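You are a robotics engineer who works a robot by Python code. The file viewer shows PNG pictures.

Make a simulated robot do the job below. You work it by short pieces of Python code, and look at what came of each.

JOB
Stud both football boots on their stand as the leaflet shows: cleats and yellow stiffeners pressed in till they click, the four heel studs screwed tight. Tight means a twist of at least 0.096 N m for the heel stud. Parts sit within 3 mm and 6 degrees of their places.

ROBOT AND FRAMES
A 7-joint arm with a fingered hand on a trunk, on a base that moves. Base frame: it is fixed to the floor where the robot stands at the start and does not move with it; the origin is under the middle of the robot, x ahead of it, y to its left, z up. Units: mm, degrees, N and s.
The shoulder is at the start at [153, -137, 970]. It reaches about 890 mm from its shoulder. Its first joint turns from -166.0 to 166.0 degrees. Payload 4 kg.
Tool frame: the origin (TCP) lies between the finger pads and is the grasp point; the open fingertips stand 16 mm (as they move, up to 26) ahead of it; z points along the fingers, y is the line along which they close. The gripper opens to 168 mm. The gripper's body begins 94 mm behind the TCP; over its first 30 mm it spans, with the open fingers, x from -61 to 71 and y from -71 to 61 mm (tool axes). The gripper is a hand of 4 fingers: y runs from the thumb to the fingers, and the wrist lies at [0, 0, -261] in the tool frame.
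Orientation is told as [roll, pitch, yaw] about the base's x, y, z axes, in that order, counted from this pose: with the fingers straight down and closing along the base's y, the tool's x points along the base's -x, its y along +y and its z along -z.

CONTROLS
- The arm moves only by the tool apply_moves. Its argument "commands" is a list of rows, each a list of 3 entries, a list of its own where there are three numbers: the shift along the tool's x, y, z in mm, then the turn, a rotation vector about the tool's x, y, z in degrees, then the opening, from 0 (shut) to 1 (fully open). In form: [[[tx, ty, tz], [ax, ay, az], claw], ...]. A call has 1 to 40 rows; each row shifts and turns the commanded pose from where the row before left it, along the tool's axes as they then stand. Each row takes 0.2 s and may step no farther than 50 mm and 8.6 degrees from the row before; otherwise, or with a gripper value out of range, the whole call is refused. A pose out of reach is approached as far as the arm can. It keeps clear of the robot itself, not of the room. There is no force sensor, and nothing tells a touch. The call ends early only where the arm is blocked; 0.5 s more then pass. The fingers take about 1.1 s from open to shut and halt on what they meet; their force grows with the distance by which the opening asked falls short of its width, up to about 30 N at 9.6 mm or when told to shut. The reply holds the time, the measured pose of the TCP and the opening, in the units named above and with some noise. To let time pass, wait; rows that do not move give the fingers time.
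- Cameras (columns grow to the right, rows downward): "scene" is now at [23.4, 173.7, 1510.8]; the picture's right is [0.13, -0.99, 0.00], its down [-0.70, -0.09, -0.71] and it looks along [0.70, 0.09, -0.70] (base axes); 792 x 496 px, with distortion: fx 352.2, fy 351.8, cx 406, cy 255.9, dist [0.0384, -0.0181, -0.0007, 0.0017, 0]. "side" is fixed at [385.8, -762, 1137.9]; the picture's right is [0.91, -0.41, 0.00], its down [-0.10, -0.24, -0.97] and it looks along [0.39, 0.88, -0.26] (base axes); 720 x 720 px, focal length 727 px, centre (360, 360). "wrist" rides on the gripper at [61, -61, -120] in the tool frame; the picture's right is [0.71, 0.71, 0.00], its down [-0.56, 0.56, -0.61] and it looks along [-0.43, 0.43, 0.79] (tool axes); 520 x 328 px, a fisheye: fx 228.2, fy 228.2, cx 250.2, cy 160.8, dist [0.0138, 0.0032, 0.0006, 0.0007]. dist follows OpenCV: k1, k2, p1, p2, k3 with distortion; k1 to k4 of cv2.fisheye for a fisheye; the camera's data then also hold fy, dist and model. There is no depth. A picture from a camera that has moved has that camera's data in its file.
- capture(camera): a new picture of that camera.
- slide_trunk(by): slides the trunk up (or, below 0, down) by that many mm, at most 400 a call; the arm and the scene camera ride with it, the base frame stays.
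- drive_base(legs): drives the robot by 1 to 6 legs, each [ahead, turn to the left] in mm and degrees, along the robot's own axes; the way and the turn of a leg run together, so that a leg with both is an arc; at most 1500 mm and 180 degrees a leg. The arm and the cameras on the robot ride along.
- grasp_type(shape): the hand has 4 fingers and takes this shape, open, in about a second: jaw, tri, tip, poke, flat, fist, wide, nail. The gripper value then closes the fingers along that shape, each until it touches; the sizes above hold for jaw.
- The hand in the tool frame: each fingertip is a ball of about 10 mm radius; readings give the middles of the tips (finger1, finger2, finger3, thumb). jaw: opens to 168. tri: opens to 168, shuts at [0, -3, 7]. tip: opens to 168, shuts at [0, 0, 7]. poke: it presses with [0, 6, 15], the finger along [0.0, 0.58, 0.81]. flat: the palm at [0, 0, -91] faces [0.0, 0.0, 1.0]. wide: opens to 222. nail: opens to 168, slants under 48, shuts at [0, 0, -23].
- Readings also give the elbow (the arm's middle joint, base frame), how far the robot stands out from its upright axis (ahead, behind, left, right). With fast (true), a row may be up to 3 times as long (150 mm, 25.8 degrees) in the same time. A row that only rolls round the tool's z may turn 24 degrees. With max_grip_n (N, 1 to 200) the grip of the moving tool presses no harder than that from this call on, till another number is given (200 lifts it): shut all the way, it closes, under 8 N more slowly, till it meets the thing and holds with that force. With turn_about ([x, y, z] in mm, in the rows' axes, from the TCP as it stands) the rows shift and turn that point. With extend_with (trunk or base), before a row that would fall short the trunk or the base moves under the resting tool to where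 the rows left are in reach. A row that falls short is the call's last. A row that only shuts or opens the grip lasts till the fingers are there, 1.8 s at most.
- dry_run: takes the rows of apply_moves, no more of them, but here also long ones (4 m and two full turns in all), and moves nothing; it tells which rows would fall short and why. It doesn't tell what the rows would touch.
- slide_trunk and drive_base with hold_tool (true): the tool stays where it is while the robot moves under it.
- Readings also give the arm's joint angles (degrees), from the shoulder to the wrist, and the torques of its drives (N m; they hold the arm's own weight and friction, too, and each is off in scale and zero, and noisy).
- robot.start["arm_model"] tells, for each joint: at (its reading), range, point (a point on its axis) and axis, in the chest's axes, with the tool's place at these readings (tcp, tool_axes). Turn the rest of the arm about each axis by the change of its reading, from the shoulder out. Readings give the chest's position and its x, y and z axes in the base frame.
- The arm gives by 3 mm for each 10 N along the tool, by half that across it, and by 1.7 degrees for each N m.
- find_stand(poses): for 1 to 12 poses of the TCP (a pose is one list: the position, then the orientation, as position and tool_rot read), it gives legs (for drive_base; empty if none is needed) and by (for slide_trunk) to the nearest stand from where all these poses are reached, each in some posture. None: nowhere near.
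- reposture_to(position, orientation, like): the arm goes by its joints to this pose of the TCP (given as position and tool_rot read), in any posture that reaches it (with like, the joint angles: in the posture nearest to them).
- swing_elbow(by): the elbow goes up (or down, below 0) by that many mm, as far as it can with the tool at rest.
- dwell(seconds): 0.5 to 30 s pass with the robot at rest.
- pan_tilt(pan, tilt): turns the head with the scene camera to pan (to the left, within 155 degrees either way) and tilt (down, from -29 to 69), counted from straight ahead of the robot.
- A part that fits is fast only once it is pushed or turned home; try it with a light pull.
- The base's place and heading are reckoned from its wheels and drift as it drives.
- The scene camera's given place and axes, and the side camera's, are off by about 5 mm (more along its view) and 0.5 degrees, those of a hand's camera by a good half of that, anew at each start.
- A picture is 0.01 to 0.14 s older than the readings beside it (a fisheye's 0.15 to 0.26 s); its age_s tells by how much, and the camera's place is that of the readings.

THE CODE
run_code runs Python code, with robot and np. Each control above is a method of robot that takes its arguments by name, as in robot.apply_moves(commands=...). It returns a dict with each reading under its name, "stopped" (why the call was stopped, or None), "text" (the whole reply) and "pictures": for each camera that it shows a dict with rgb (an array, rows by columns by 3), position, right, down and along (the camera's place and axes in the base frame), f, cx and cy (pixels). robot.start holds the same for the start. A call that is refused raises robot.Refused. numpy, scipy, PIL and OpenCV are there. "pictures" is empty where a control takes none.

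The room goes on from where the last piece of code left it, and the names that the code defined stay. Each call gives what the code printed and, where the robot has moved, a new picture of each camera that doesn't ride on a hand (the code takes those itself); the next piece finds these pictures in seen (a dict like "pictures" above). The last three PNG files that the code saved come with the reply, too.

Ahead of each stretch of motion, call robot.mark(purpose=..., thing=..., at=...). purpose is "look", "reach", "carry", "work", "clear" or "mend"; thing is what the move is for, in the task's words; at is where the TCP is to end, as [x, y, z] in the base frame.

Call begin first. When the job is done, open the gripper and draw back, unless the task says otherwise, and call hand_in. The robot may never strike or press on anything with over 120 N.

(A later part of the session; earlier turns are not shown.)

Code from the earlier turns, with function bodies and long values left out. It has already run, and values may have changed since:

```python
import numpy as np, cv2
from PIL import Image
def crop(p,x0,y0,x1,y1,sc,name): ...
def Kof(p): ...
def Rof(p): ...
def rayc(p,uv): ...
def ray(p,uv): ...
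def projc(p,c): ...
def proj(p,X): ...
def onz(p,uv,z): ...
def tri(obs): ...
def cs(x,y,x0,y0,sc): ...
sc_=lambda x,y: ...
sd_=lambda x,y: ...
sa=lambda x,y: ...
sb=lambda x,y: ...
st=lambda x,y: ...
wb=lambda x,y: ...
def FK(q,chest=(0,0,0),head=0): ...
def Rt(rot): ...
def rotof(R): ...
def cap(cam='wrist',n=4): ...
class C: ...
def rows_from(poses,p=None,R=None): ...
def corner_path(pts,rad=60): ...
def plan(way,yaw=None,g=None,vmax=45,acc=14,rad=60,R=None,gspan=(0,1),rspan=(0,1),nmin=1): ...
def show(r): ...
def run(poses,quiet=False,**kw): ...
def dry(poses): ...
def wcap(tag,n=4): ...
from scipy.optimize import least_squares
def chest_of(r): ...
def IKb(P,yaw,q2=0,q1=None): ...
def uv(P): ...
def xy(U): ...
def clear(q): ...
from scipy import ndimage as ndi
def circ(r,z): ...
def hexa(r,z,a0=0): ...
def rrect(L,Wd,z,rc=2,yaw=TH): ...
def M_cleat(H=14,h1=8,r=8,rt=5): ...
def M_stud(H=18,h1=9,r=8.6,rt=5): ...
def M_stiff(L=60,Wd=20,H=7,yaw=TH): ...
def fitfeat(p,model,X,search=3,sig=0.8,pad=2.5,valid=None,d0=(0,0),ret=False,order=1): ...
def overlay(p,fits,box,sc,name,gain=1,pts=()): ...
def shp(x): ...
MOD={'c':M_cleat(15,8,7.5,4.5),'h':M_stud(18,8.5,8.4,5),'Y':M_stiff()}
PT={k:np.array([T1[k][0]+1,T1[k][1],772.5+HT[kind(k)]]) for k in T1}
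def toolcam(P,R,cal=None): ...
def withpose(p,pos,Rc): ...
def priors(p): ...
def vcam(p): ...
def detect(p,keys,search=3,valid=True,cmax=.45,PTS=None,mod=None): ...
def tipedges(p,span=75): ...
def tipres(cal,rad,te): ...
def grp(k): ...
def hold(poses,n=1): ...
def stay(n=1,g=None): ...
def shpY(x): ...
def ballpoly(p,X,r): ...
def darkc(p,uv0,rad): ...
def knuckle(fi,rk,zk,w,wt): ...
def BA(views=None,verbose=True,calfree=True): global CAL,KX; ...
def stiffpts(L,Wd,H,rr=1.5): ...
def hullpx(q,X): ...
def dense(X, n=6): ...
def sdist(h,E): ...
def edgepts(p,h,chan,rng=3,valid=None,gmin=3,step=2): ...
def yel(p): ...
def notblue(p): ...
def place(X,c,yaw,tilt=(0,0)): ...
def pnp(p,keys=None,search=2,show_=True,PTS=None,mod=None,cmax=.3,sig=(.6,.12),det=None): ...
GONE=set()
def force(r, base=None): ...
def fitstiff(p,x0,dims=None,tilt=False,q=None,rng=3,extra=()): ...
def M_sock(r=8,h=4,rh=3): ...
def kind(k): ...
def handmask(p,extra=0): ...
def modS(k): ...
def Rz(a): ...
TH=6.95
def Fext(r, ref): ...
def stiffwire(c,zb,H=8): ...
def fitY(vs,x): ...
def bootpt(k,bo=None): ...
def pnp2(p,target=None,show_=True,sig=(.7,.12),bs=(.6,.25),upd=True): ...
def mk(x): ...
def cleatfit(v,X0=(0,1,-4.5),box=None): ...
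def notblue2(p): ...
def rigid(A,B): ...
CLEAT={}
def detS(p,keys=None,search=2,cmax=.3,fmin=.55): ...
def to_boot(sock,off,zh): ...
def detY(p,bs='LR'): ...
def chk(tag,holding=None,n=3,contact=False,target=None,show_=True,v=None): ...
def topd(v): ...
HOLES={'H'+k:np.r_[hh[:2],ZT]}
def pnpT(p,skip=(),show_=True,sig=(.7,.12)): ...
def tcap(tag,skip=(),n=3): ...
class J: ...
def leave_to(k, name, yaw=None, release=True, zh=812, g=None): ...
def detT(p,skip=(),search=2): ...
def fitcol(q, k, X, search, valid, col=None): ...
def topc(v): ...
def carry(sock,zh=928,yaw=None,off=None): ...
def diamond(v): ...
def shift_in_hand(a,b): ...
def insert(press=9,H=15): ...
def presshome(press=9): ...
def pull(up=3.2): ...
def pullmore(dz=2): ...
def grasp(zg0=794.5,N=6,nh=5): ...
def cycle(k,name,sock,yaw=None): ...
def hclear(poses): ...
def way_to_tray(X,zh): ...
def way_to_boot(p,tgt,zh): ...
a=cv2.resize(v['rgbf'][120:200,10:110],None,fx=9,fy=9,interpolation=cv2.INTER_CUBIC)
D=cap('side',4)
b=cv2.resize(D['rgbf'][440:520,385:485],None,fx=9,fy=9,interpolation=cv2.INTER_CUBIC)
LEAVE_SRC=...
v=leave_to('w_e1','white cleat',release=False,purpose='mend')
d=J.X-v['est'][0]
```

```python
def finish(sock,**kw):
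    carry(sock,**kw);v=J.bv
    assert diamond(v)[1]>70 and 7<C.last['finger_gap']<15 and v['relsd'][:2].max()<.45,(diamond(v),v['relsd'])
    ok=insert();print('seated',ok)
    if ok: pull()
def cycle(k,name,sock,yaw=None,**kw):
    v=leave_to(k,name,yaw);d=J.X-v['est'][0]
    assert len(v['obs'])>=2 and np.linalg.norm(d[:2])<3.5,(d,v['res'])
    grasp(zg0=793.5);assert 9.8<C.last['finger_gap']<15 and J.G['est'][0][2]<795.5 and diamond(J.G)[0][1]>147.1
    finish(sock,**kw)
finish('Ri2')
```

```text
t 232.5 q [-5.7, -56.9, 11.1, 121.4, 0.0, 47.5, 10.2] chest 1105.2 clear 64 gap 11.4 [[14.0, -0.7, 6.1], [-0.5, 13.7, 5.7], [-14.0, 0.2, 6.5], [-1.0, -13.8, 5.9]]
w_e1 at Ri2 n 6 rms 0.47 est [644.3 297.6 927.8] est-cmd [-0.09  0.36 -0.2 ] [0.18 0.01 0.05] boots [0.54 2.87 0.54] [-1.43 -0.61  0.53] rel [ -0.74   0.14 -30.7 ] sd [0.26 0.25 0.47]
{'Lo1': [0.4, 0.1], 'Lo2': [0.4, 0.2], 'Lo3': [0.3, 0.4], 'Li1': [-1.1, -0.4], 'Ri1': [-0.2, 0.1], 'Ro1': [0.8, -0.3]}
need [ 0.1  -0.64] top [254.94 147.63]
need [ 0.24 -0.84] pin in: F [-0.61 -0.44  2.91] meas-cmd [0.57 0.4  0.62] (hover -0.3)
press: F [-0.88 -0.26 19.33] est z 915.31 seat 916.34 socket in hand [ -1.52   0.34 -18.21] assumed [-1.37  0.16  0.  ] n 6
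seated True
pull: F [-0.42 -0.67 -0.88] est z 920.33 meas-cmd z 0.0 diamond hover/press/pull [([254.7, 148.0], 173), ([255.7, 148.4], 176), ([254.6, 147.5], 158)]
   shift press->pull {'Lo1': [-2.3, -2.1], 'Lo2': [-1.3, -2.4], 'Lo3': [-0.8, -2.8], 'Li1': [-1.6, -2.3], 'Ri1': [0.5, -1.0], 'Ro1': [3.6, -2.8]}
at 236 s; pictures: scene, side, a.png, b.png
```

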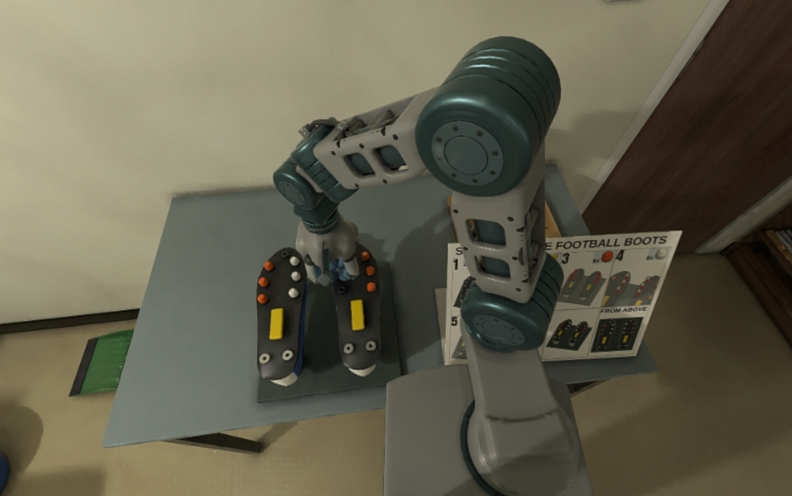

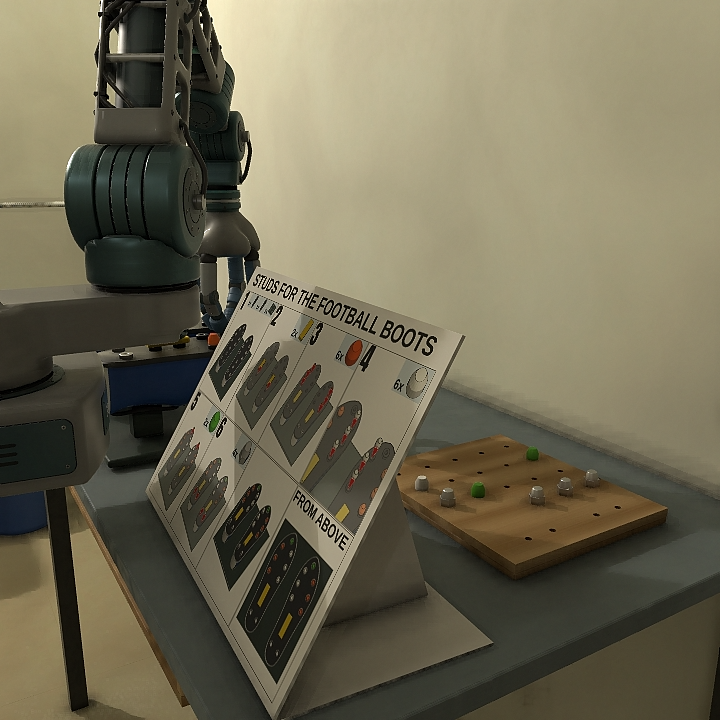

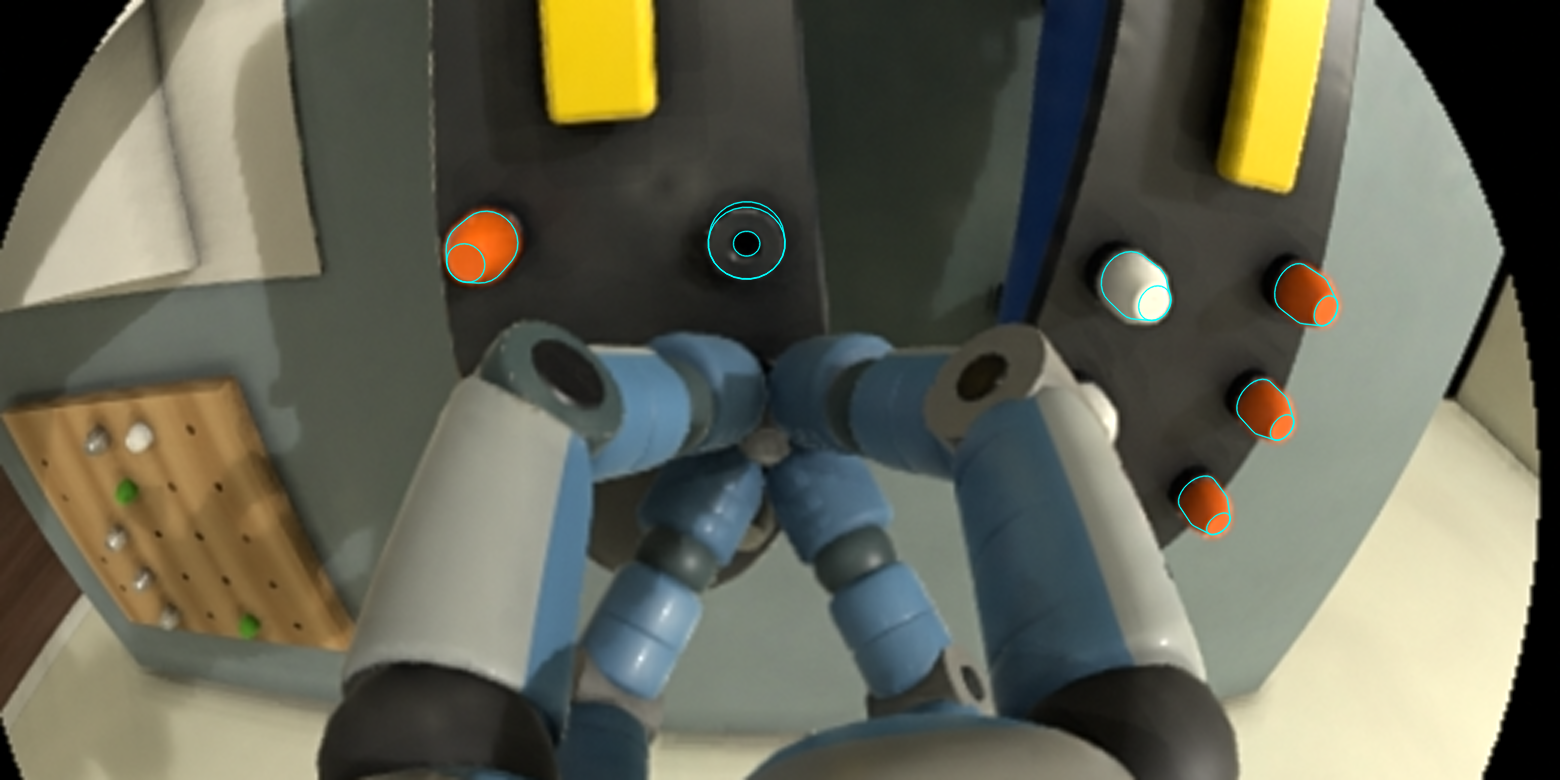

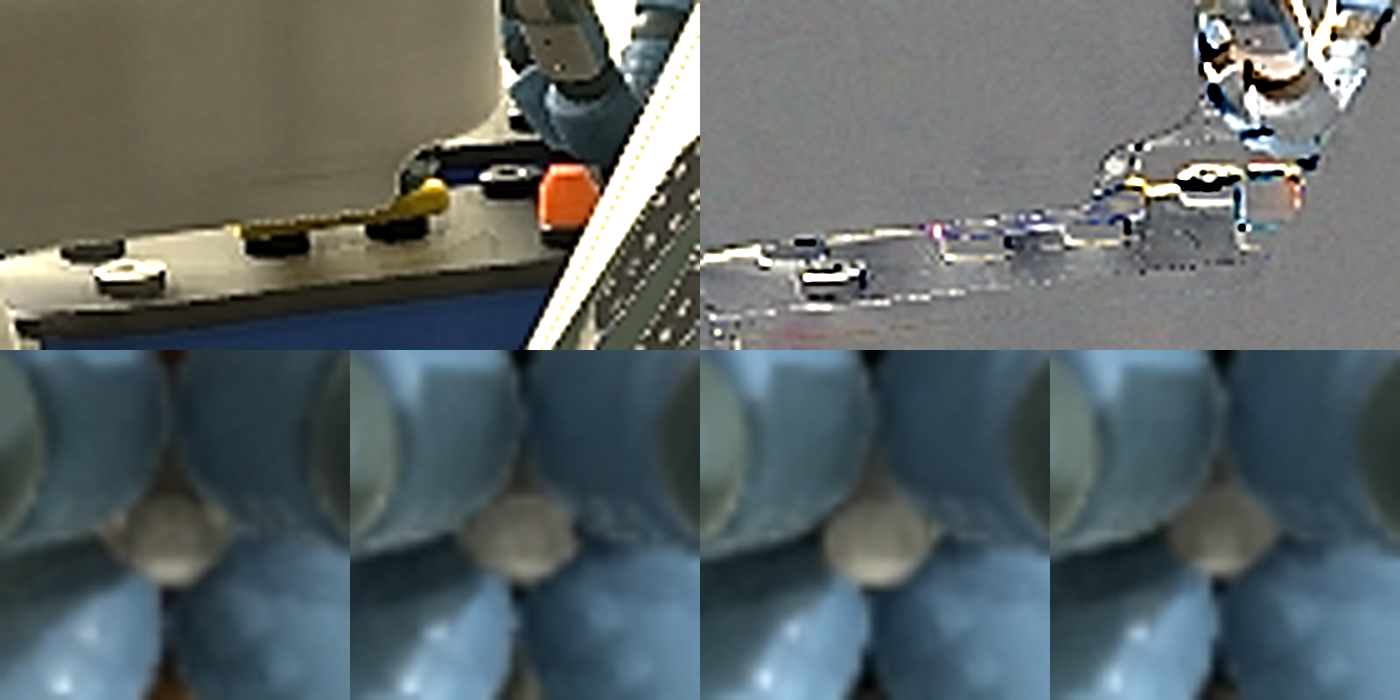

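```python
cycle('w_e2','white cleat','Ri1')
```

```text
t 240.5 q [36.4, -40.6, 29.4, 124.9, 0.0, 25.7, -48.2] chest 1105.3 clear 39
w_e2 hover n 5 rms 0.24 est [778.5  -80.48 812.06] est-cmd [ 1.35 -0.5   0.06] sd [0.38 0.31 0.39]
w_e2 grip n 4 rms 0.26 est [777.28 -79.34 794.72] est-cmd [1.47 0.14 1.26] sd [0.44 0.34 0.4 ]
gap 12.6 tips [[14.9, -0.8, 6.0], [-0.4, 13.9, 6.5], [-14.4, -0.6, 6.5], [0.4, -14.5, 6.5]] in hand [-0.8  -0.28 -4.39] diamond (array([255.36, 147.85]), np.float32(190.23997))
t 246.9 q [-6.5, -61.2, 5.8, 128.2, 0.0, 46.1, 15.3] chest 1105.2 clear 64 gap 12.2 [[14.9, -0.8, 6.0], [-0.4, 13.9, 6.5], [-14.4, -0.6, 6.5], [0.4, -14.5, 6.5]]
w_e2 at Ri1 n 6 rms 0.27 est [607.36 286.88 927.81] est-cmd [ 0.21 -1.37 -0.19] [ 0.04 -0.    0.04] boots [0.33 3.05 0.43] [-0.9  -0.64  0.36] rel [ -0.34   1.93 -30.71] sd [0.27 0.2  0.39]
{'Lo1': [0.3, 0.3], 'Lo2': [0.2, 0.4], 'Ri3': [0.2, -0.4], 'Rt': [-0.0, -0.1], 'LY': [-0.4, -0.3], 'RY': [-0.1, 0.0]}
need [0.4  1.34] top [255.04 146.98]
need [0.54 1.66] pin in: F [-0.06 -0.12  0.27] meas-cmd [ 1.32 -1.1   0.48] (hover -0.7)
press: F [-0.41 -0.44 18.97] est z 916.17 seat 916.49 socket in hand [ -0.68   0.18 -19.07] assumed [-0.86 -0.32  0.  ] n 6
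seated True
pull: F [-0.28 -0.96 -0.36] est z 920.44 meas-cmd z 0.1 diamond hover/press/pull [([254.9, 147.6], 170), ([255.8, 148.3], 188), ([254.0, 146.3], 91)]
   shift press->pull {'Lo1': [-2.0, -3.3], 'Lo2': [-1.1, -3.1], 'Ri3': [-0.0, -3.2], 'LY': [-2.8, -2.0], 'RY': [0.5, -1.9]}
at 250 s; pictures: scene, side, a.png, b.png
```

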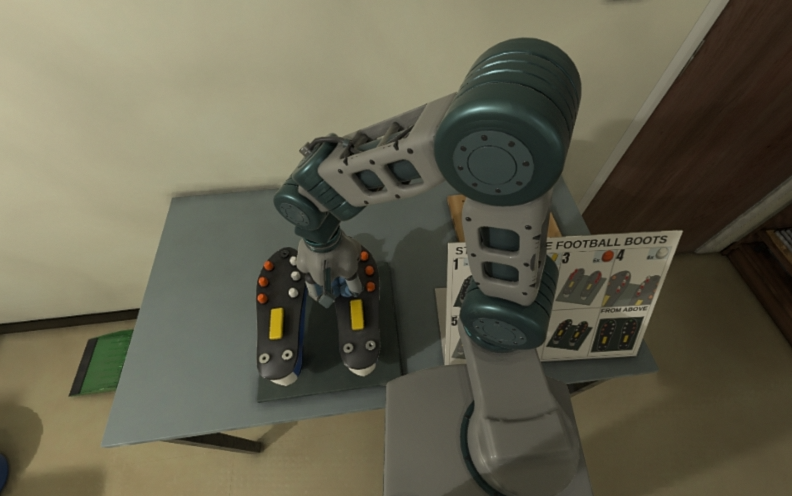

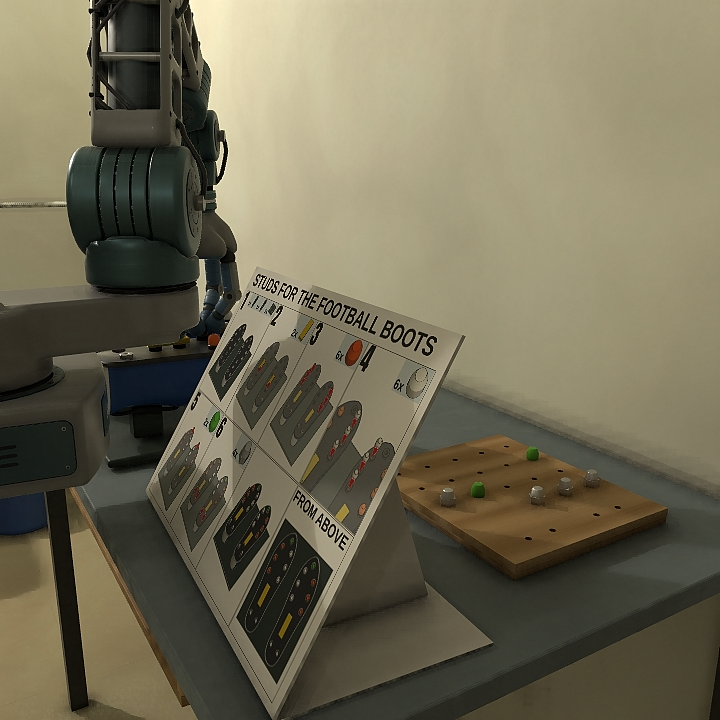

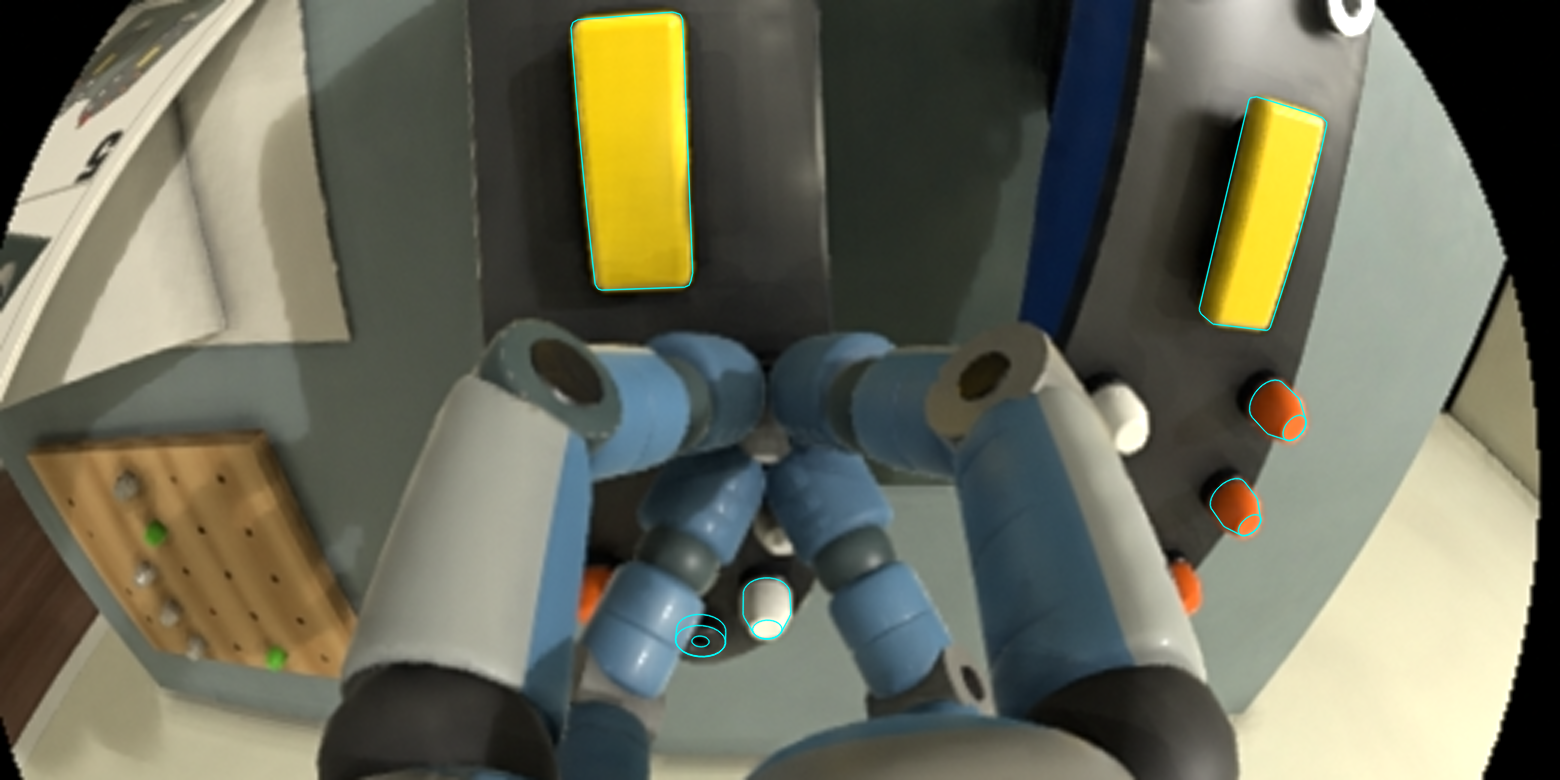

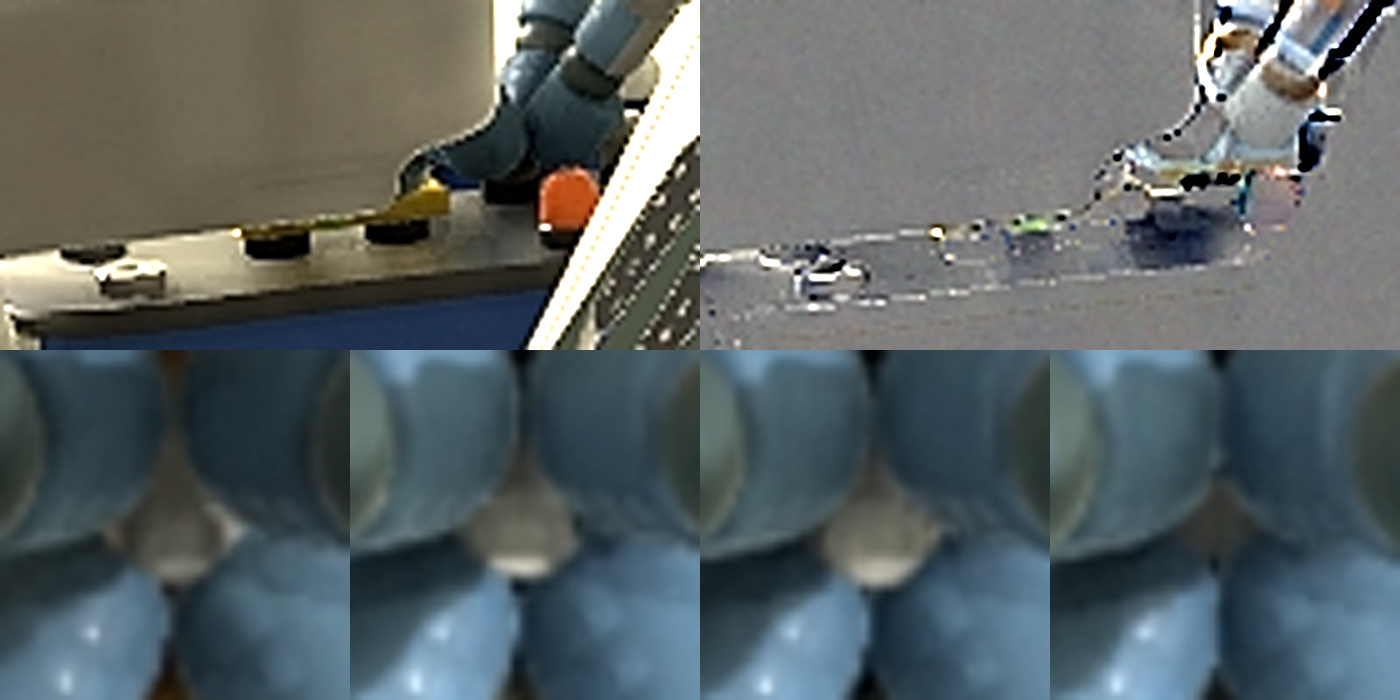

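```python
v=leave_to('g_a2','green cleat');d=J.X-v['est'][0]
assert len(v['obs'])>=2 and np.linalg.norm(d[:2])<3.5,(d,v['res'])
grasp(zg0=793.5);assert 9.8<C.last['finger_gap']<15 and J.G['est'][0][2]<795.5
carry('Lt',yaw=TH);print(diamond(J.G),diamond(J.bv),shift_in_hand(J.G,J.bv))
```

```text
t 255.3 q [21.2, -22.0, 52.6, 78.4, 0.0, 48.9, -51.6] chest 1103.9 clear 82
g_a2 hover n 5 rms 0.15 est [953.97 -59.39 812.11] est-cmd [ 1.76 -2.12  0.11] sd [0.21 0.21 0.38]
g_a2 grip n 3 rms 0.10 est [952.21 -56.28 794.77] est-cmd [ 1.76 -1.13  1.34] sd [0.33 0.34 0.53]
gap 12.6 tips [[13.6, -0.4, 6.3], [-0.1, 15.3, 6.3], [-15.0, 0.7, 6.0], [0.1, -13.6, 5.7]] in hand [-0.49 -0.48 -4.5 ] diamond (array([255.05, 148.39]), np.float32(167.05536))
t 262.0 q [-14.0, -48.3, 31.8, 89.8, -0.1, 58.4, -34.9] chest 1103.3 clear 65 gap 12.7 [[13.6, -0.4, 6.3], [-0.1, 15.3, 6.3], [-15.0, 0.7, 6.0], [0.1, -13.6, 5.7]]
g_a2 at Lt n 4 rms 0.49 est [694.43 419.33 927.91] est-cmd [-0.09 -0.37 -0.09] [ 0.03  0.08 -0.15] boots [0.66 2.85 0.76] [-0.9  -0.64  0.36] rel [ -0.42   0.58 -30.81] sd [0.19 0.32 0.48]
{'Lo1': [0.3, 0.1], 'Li1': [0.7, 0.6], 'Li2': [-0.9, -0.2], 'Li3': [0.0, -0.4]}
need [0.36 0.77] top [255.46 148.82]
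(array([255.05, 148.39]), np.float32(167.05536)) (array([255.68, 148.8 ]), np.float32(171.68652)) [-0.05  0.5   0.  ]
at 262 s; pictures: scene, side, b.png, a.png
```

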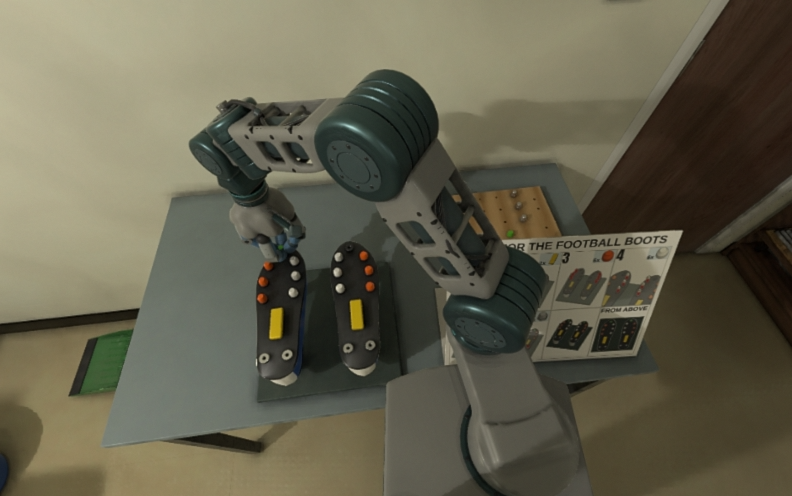

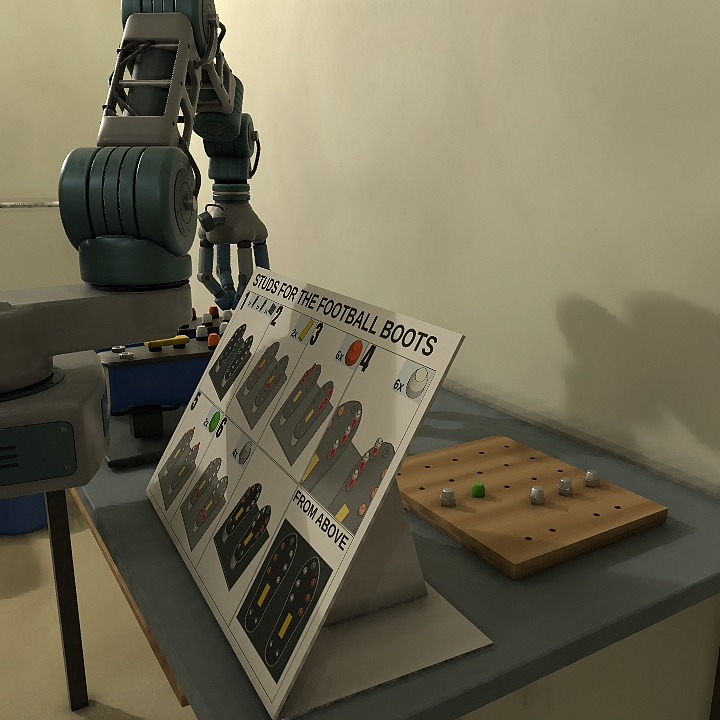

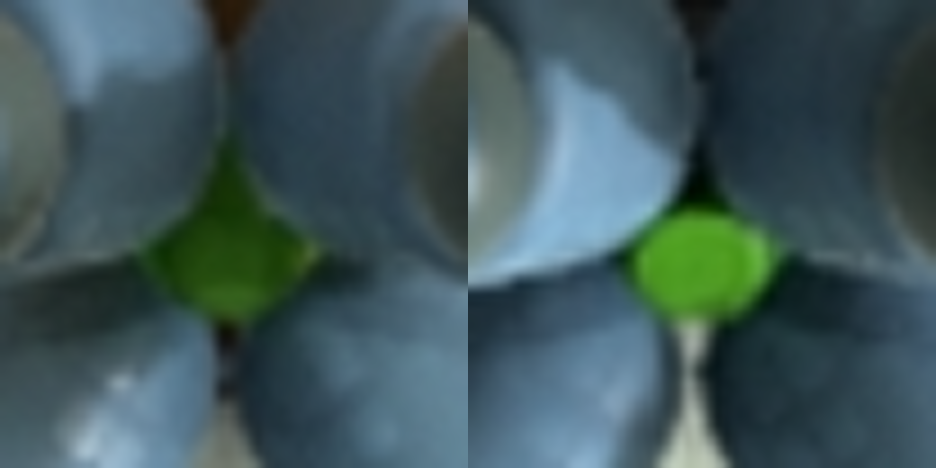

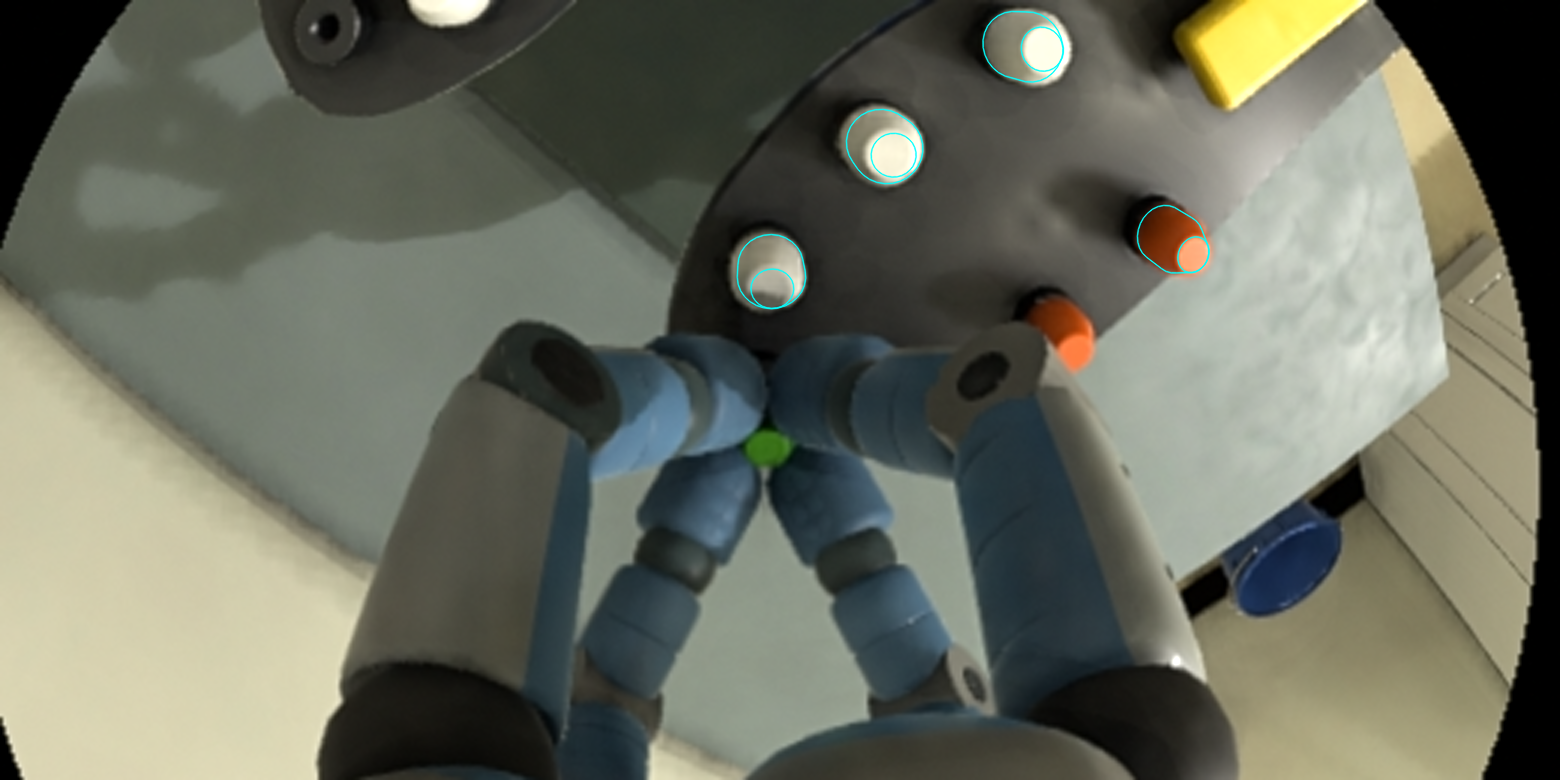

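```python
ok=insert();print('seated',ok)
if ok: pull()
```

```text
need [0.48 0.28] pin in: F [-0.2  -1.35  7.14] meas-cmd [ 1.21 -0.48  3.84] (hover -1.0)
seated False
at 263 s; pictures: scene, side
```

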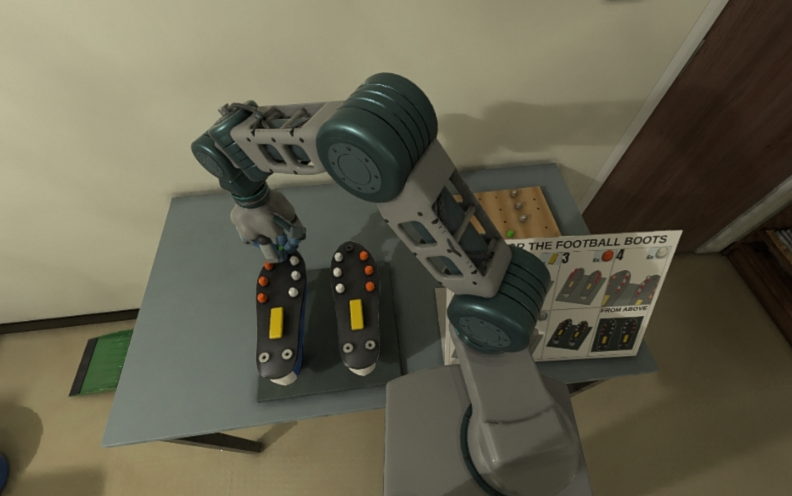

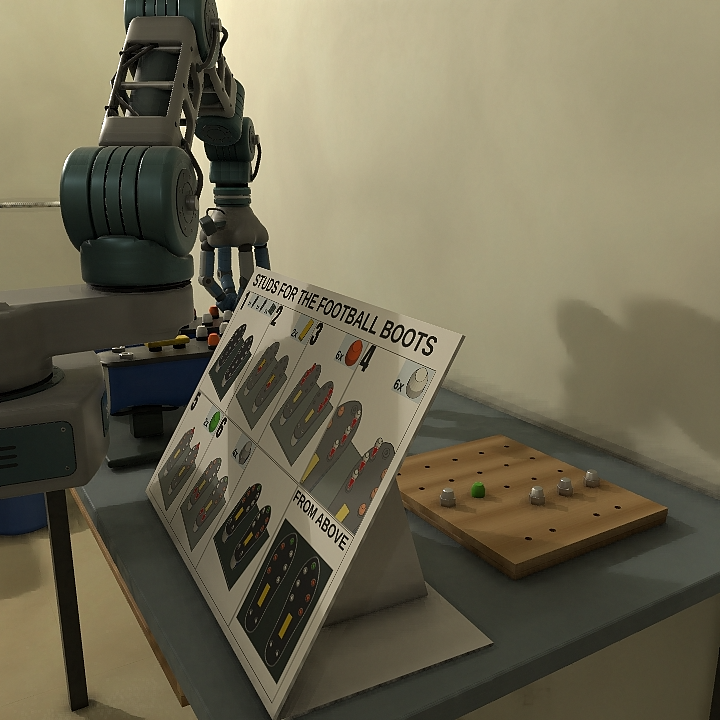

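```python
v=chk('rim',None,4,True,target=['Lt']);J.rv=v;print(v['res'],'socket in hand',Rz(-J.yawb)@v['rel'],'assumed',J.offb,diamond(v))
ims=np.hstack([cv2.resize(w_['rgbf'][105:175,225:285],None,fx=9,fy=9,interpolation=cv2.INTER_CUBIC) for w_ in (J.G,J.bv,v)])*2.2
Image.fromarray(np.clip(ims,0,255).astype(np.uint8)).save('b.png')
overlay(v,v['obs'].values(),(0,0,520,260),3,'a.png',gain=1.3)
```

```text
rim n 4 rms 0.55 est [695.97 419.84 922.05] est-cmd [ 0.98 -0.14  3.69] [ 0.04 -0.1  -0.23] boots [0.74 2.44 0.78] [-0.9  -0.64  0.36] rel [ -1.88  -0.29 -24.95] sd [0.23 0.35 0.55]
{'Lo1': [-0.2, -0.4], 'Li1': [0.1, 0.2], 'Li2': [1.2, 0.1], 'Li3': [-0.8, 0.1]} socket in hand [ -1.91  -0.06 -24.95] assumed [-0.85  0.41  0.  ] (array([255.84, 149.07]), np.float32(179.06296))
at 263 s; pictures: b.png, a.png
```

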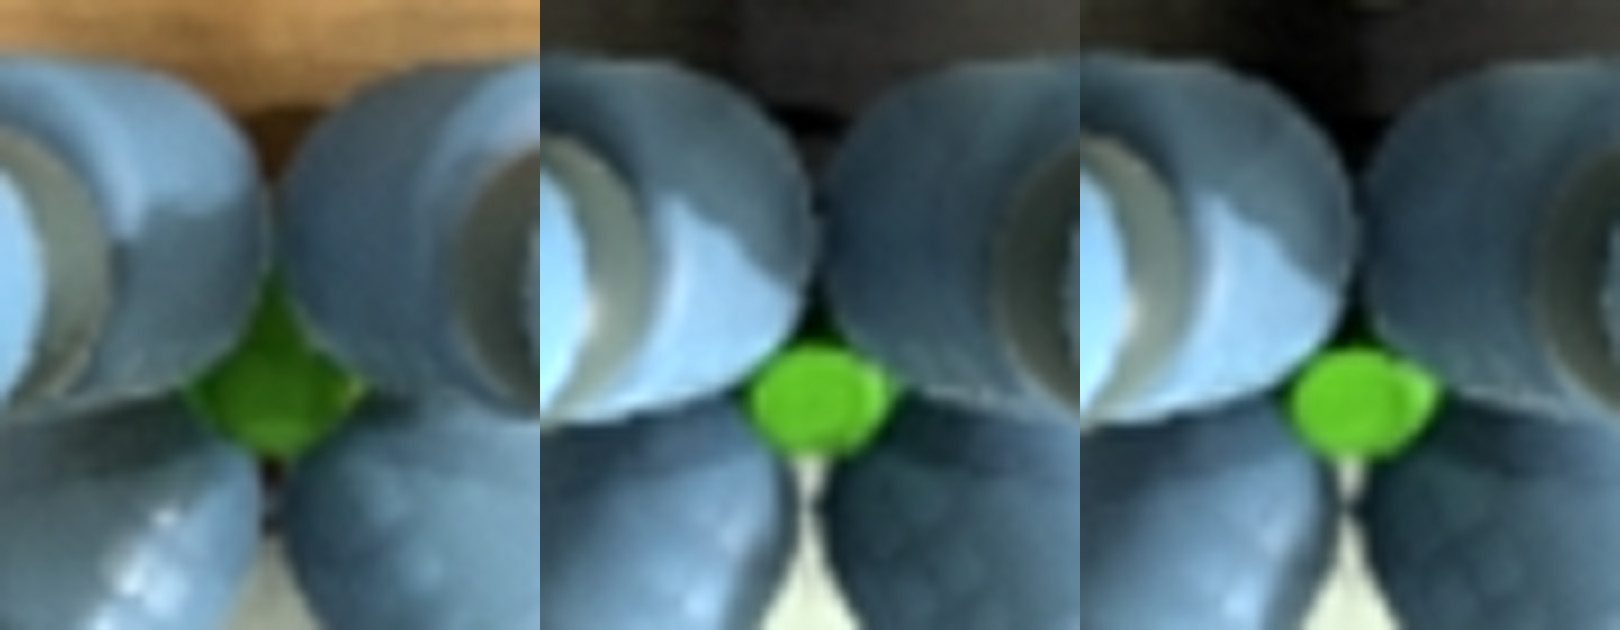

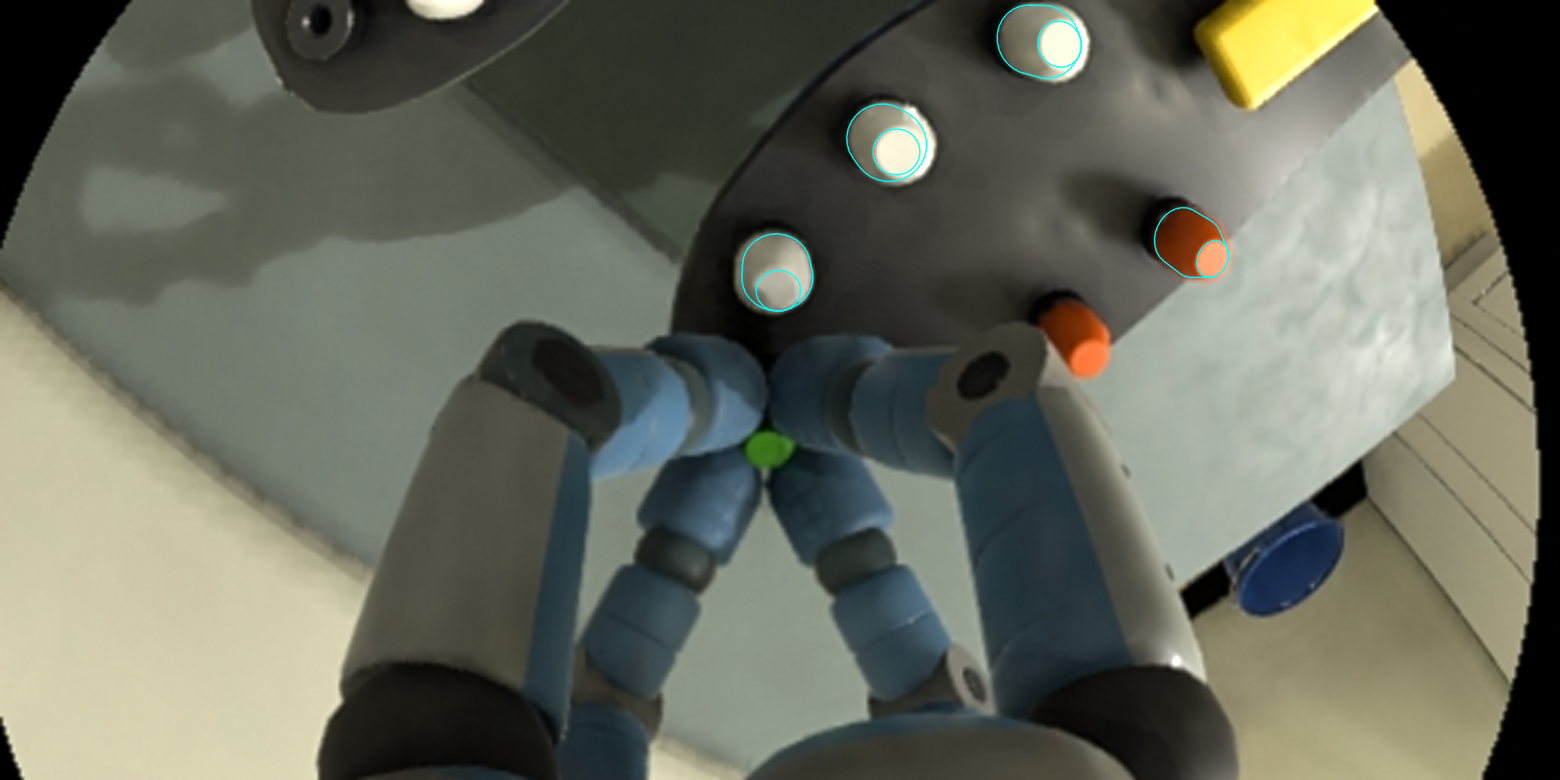

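```python
def silfit(p,k,valid=None,it=3,span=4.):
    q=vcam(p);X=PT[k]+[0,0,CLEAT[k]];hp=hullpx(q,MOD['c'][0]+X);c0=proj(q,X)[0]
    cl=np.vstack([hp,hp[:1]]);s=np.r_[0,np.cumsum(np.linalg.norm(np.diff(cl,axis=0),axis=1))];t=np.linspace(0,s[-1],48,endpoint=False)
    f=lambda t:np.c_[np.interp(t%s[-1],s,cl[:,0]),np.interp(t%s[-1],s,cl[:,1])];Pp=f(t);T=f(t+1.5)-f(t-1.5);N=np.c_[T[:,1],-T[:,0]];N/=np.linalg.norm(N,axis=1)[:,None]
    N*=np.sign(((Pp-Pp.mean(0))*N).sum(1))[:,None]
    im=p['rgbf'];g={'o':np.clip(im[...,0]-im[...,2],0,None),'i':im.mean(2),'t':np.clip(im[...,1]-im[...,2],0,None)}[k[1]];g=np.sqrt(g+6)
    d=np.zeros(2);inf=0.;o=np.arange(-span,span+.01,.25)
    for _ in range(it):
        A=[];b=[];E=[]
        for P_,n in zip(Pp,N):
            S=P_+d+n*inf+o[:,None]*n
            if S[:,1].min()<0 or (valid is not None and not valid[np.clip(S[:,1].round().astype(int),0,327),np.clip(S[:,0].round().astype(int),0,519)].all()): continue
            y=ndi.map_coordinates(g,[S[:,1],S[:,0]],order=3,mode='nearest');gr=-np.gradient(y);i=gr.argmax()
            if i<3 or i>len(o)-4 or gr[i]<.08: continue
            w=np.clip(gr-gr[i]*.5,0,None)*(np.abs(o-o[i])<1.6);e=(w*o).sum()/w.sum();A.append([*n,1]);b.append(e+inf+n@d);E.append(P_+n*b[-1])
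        if len(b)<14: return None
        A=np.array(A);b=np.array(b);r=least_squares(lambda x:np.r_[A@x-b,(x[2]-.3)*1.5],np.r_[d,inf],loss='soft_l1',f_scale=.3);d=r.x[:2];inf=r.x[2]
    e=A@r.x-b;ev=np.linalg.eigvalsh(A[:,:2].T@A[:,:2]-np.outer(A[:,:2].sum(0),A[:,:2].sum(0))/(len(A)+2.25))
    return dict(uv=c0+d,d=d,inf=inf,n=len(b),rms=np.sqrt(np.mean(e**2)),dz=CLEAT[k],s=.3 if len(b)>36 else .55,polys=[hp+d],ev=ev[0],c=0,frac=len(b)/48)
def chk2(v,target,contact=False,show_=True,upd=None):
    sg=(1.0,.18) if contact else (.7,.12);val=handmask(v)
    for i in range(2):
        ob={k:f for k,f in v['obs'].items() if k not in CLEAT or k[1]=='h'}
        for k in CLEAT:
            if k[1]=='h': continue
            c=proj(vcam(v),PT[k]+[0,0,15])[0]
            if not(8<c[0]<512 and 4<c[1]<320) or np.hypot(c[0]-256,c[1]-163)>215: continue
            f=silfit(v,k,val)
            if f and f['rms']<.55 and f['ev']>3.5: ob[k]=f
        v['obs']=ob;pnp2(v,target,show_=show_ and i==1,sig=sg,upd=(not contact if upd is None else upd) and i==1)
    return v
for w_,c in ((J.bv,False),(J.rv,True)):
    chk2(w_,['Lt'],c);print({k:(f['d'].round(1).tolist(),round(f['inf'],2),f['n'],round(f['rms'],2)) for k,f in w_['obs'].items() if 'inf' in f},w_['res'],'socket in hand',Rz(-J.yawb)@w_['rel'])
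overlay(J.rv,J.rv['obs'].values(),(200,0,460,150),6,'a.png',gain=1.5)
```

```text
g_a2 at Lt n 4 rms 0.28 est [694.44 419.53 926.51] est-cmd [-0.08 -0.17 -1.49] [ 0.08  0.02 -0.07] boots [0.97 2.5  0.66] [-0.9  -0.64  0.36] rel [ -0.09  -0.15 -29.41] sd [0.13 0.24 0.41]
{'Lo1': ([-0.7, -0.3], np.float64(0.84), 48, np.float64(0.12)), 'Li3': ([-1.3, 0.0], np.float64(1.25), 48, np.float64(0.21)), 'Li2': ([-0.6, -0.2], np.float64(1.2), 45, np.float64(0.22)), 'Li1': ([-0.1, -0.4], np.float64(1.08), 40, np.float64(0.13))} {'Lo1': [0.3, 0.2], 'Li3': [0.4, -0.3], 'Li2': [-0.1, -0.0], 'Li1': [-0.5, 0.1]} socket in hand [ -0.11  -0.13 -29.41]
rim n 4 rms 0.18 est [696.19 419.64 920.73] est-cmd [ 1.2  -0.34  2.37] [ 0.13 -0.12 -0.13] boots [0.98 2.15 0.49] [-0.9  -0.64  0.36] rel [ -1.81  -0.91 -23.63] sd [0.12 0.24 0.45]
{'Lo1': ([-0.1, -0.3], np.float64(0.8), 48, np.float64(0.19)), 'Li3': ([-0.8, -0.7], np.float64(1.18), 48, np.float64(0.24)), 'Li2': ([-0.2, -0.6], np.float64(1.15), 45, np.float64(0.52)), 'Li1': ([0.3, -0.6], np.float64(1.09), 36, np.float64(0.21))} {'Lo1': [-0.0, 0.1], 'Li3': [0.3, 0.0], 'Li2': [-0.1, -0.1], 'Li1': [-0.4, 0.1]} socket in hand [ -1.91  -0.68 -23.63]
at 263 s; pictures: a.png
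```

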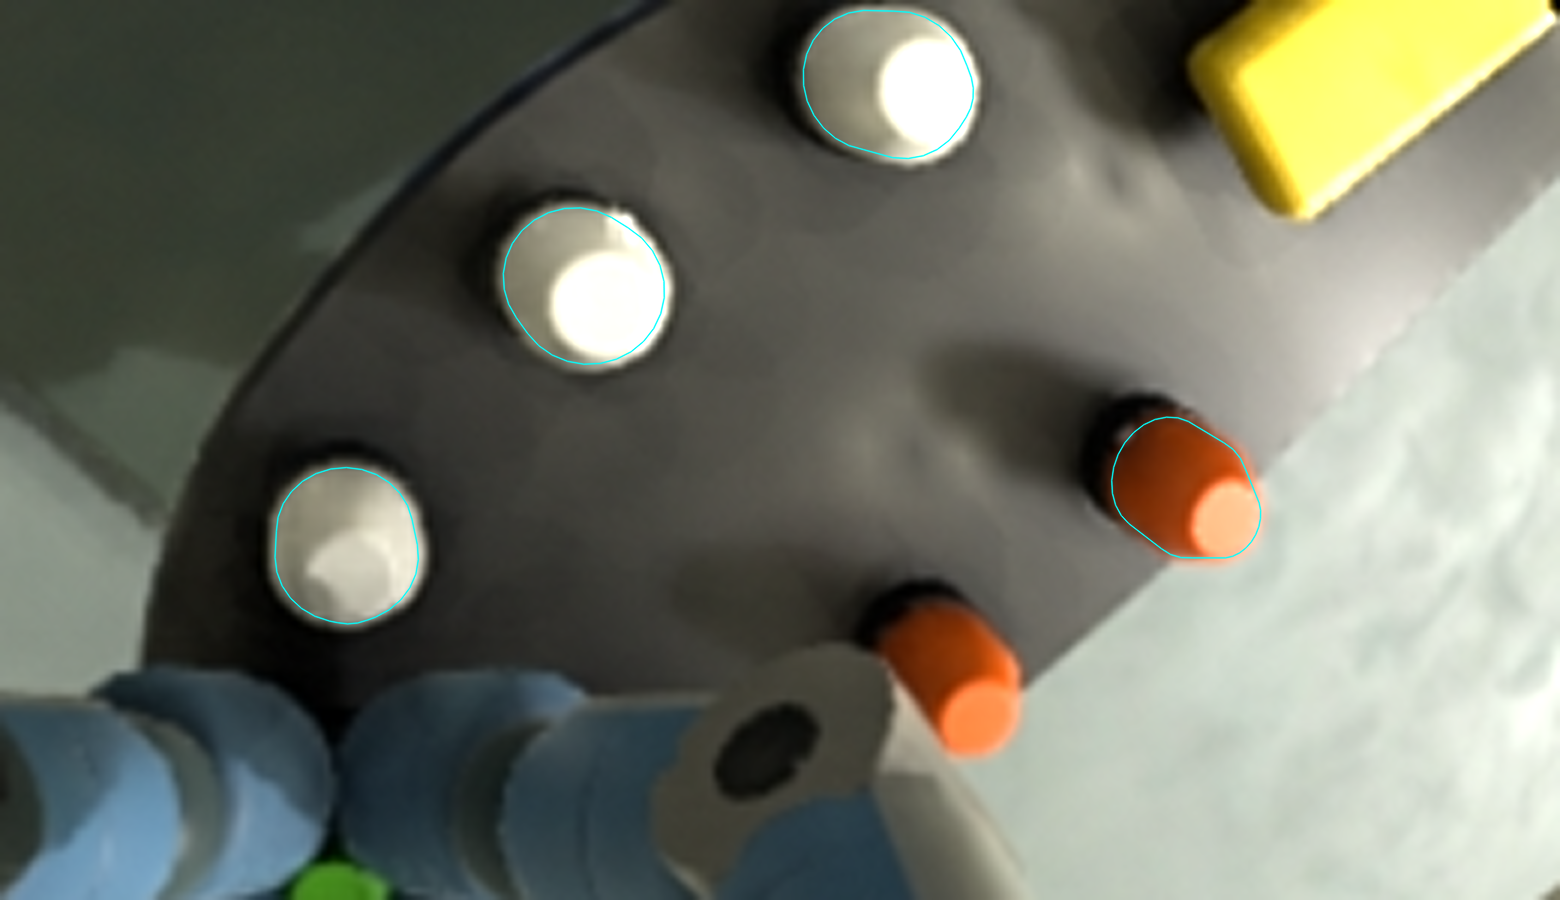

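```python
p=C.p+[-.3,-1.2,0];R=C.R.copy()
robot.mark(purpose='mend',thing='green cleat',at=[float(p[0]),float(p[1]),925.])
r=run(hold([(C.p+[0,0,4],R,0.),(np.r_[p[:2],925.5],R,0.)],2),quiet=True);print(Fext(r,J.ref),r['finger_gap'])
v=chk('again',None,4,False,target=['Lt'],show_=False);chk2(v,['Lt']);print(v['res'],'socket in hand',Rz(-J.yawb)@v['rel'],'assumed',J.offb,diamond(v))
ims=np.hstack([cv2.resize(w_['rgbf'][105:175,225:285],None,fx=9,fy=9,interpolation=cv2.INTER_CUBIC) for w_ in (J.bv,J.rv,v)])*2.2
Image.fromarray(np.clip(ims,0,255).astype(np.uint8)).save('b.png');J.av=v
```

```text
[0.01 0.04 0.09] 13.0
again n 4 rms 0.27 est [695.19 418.6  925.13] est-cmd [ 0.5  -0.18 -0.37] [ 0.09  0.   -0.08] boots [0.25 1.62 0.65] [-0.9  -0.64  0.36] rel [ -1.57  -0.11 -28.03] sd [0.13 0.24 0.39]
{'Lo1': [0.3, 0.2], 'Li3': [0.4, -0.2], 'Li2': [-0.1, -0.1], 'Li1': [-0.5, 0.1]} socket in hand [ -1.57   0.08 -28.03] assumed [-0.85  0.41  0.  ] (array([255.71, 148.87]), np.float32(170.12436))
at 264 s; pictures: scene, side, b.png
```

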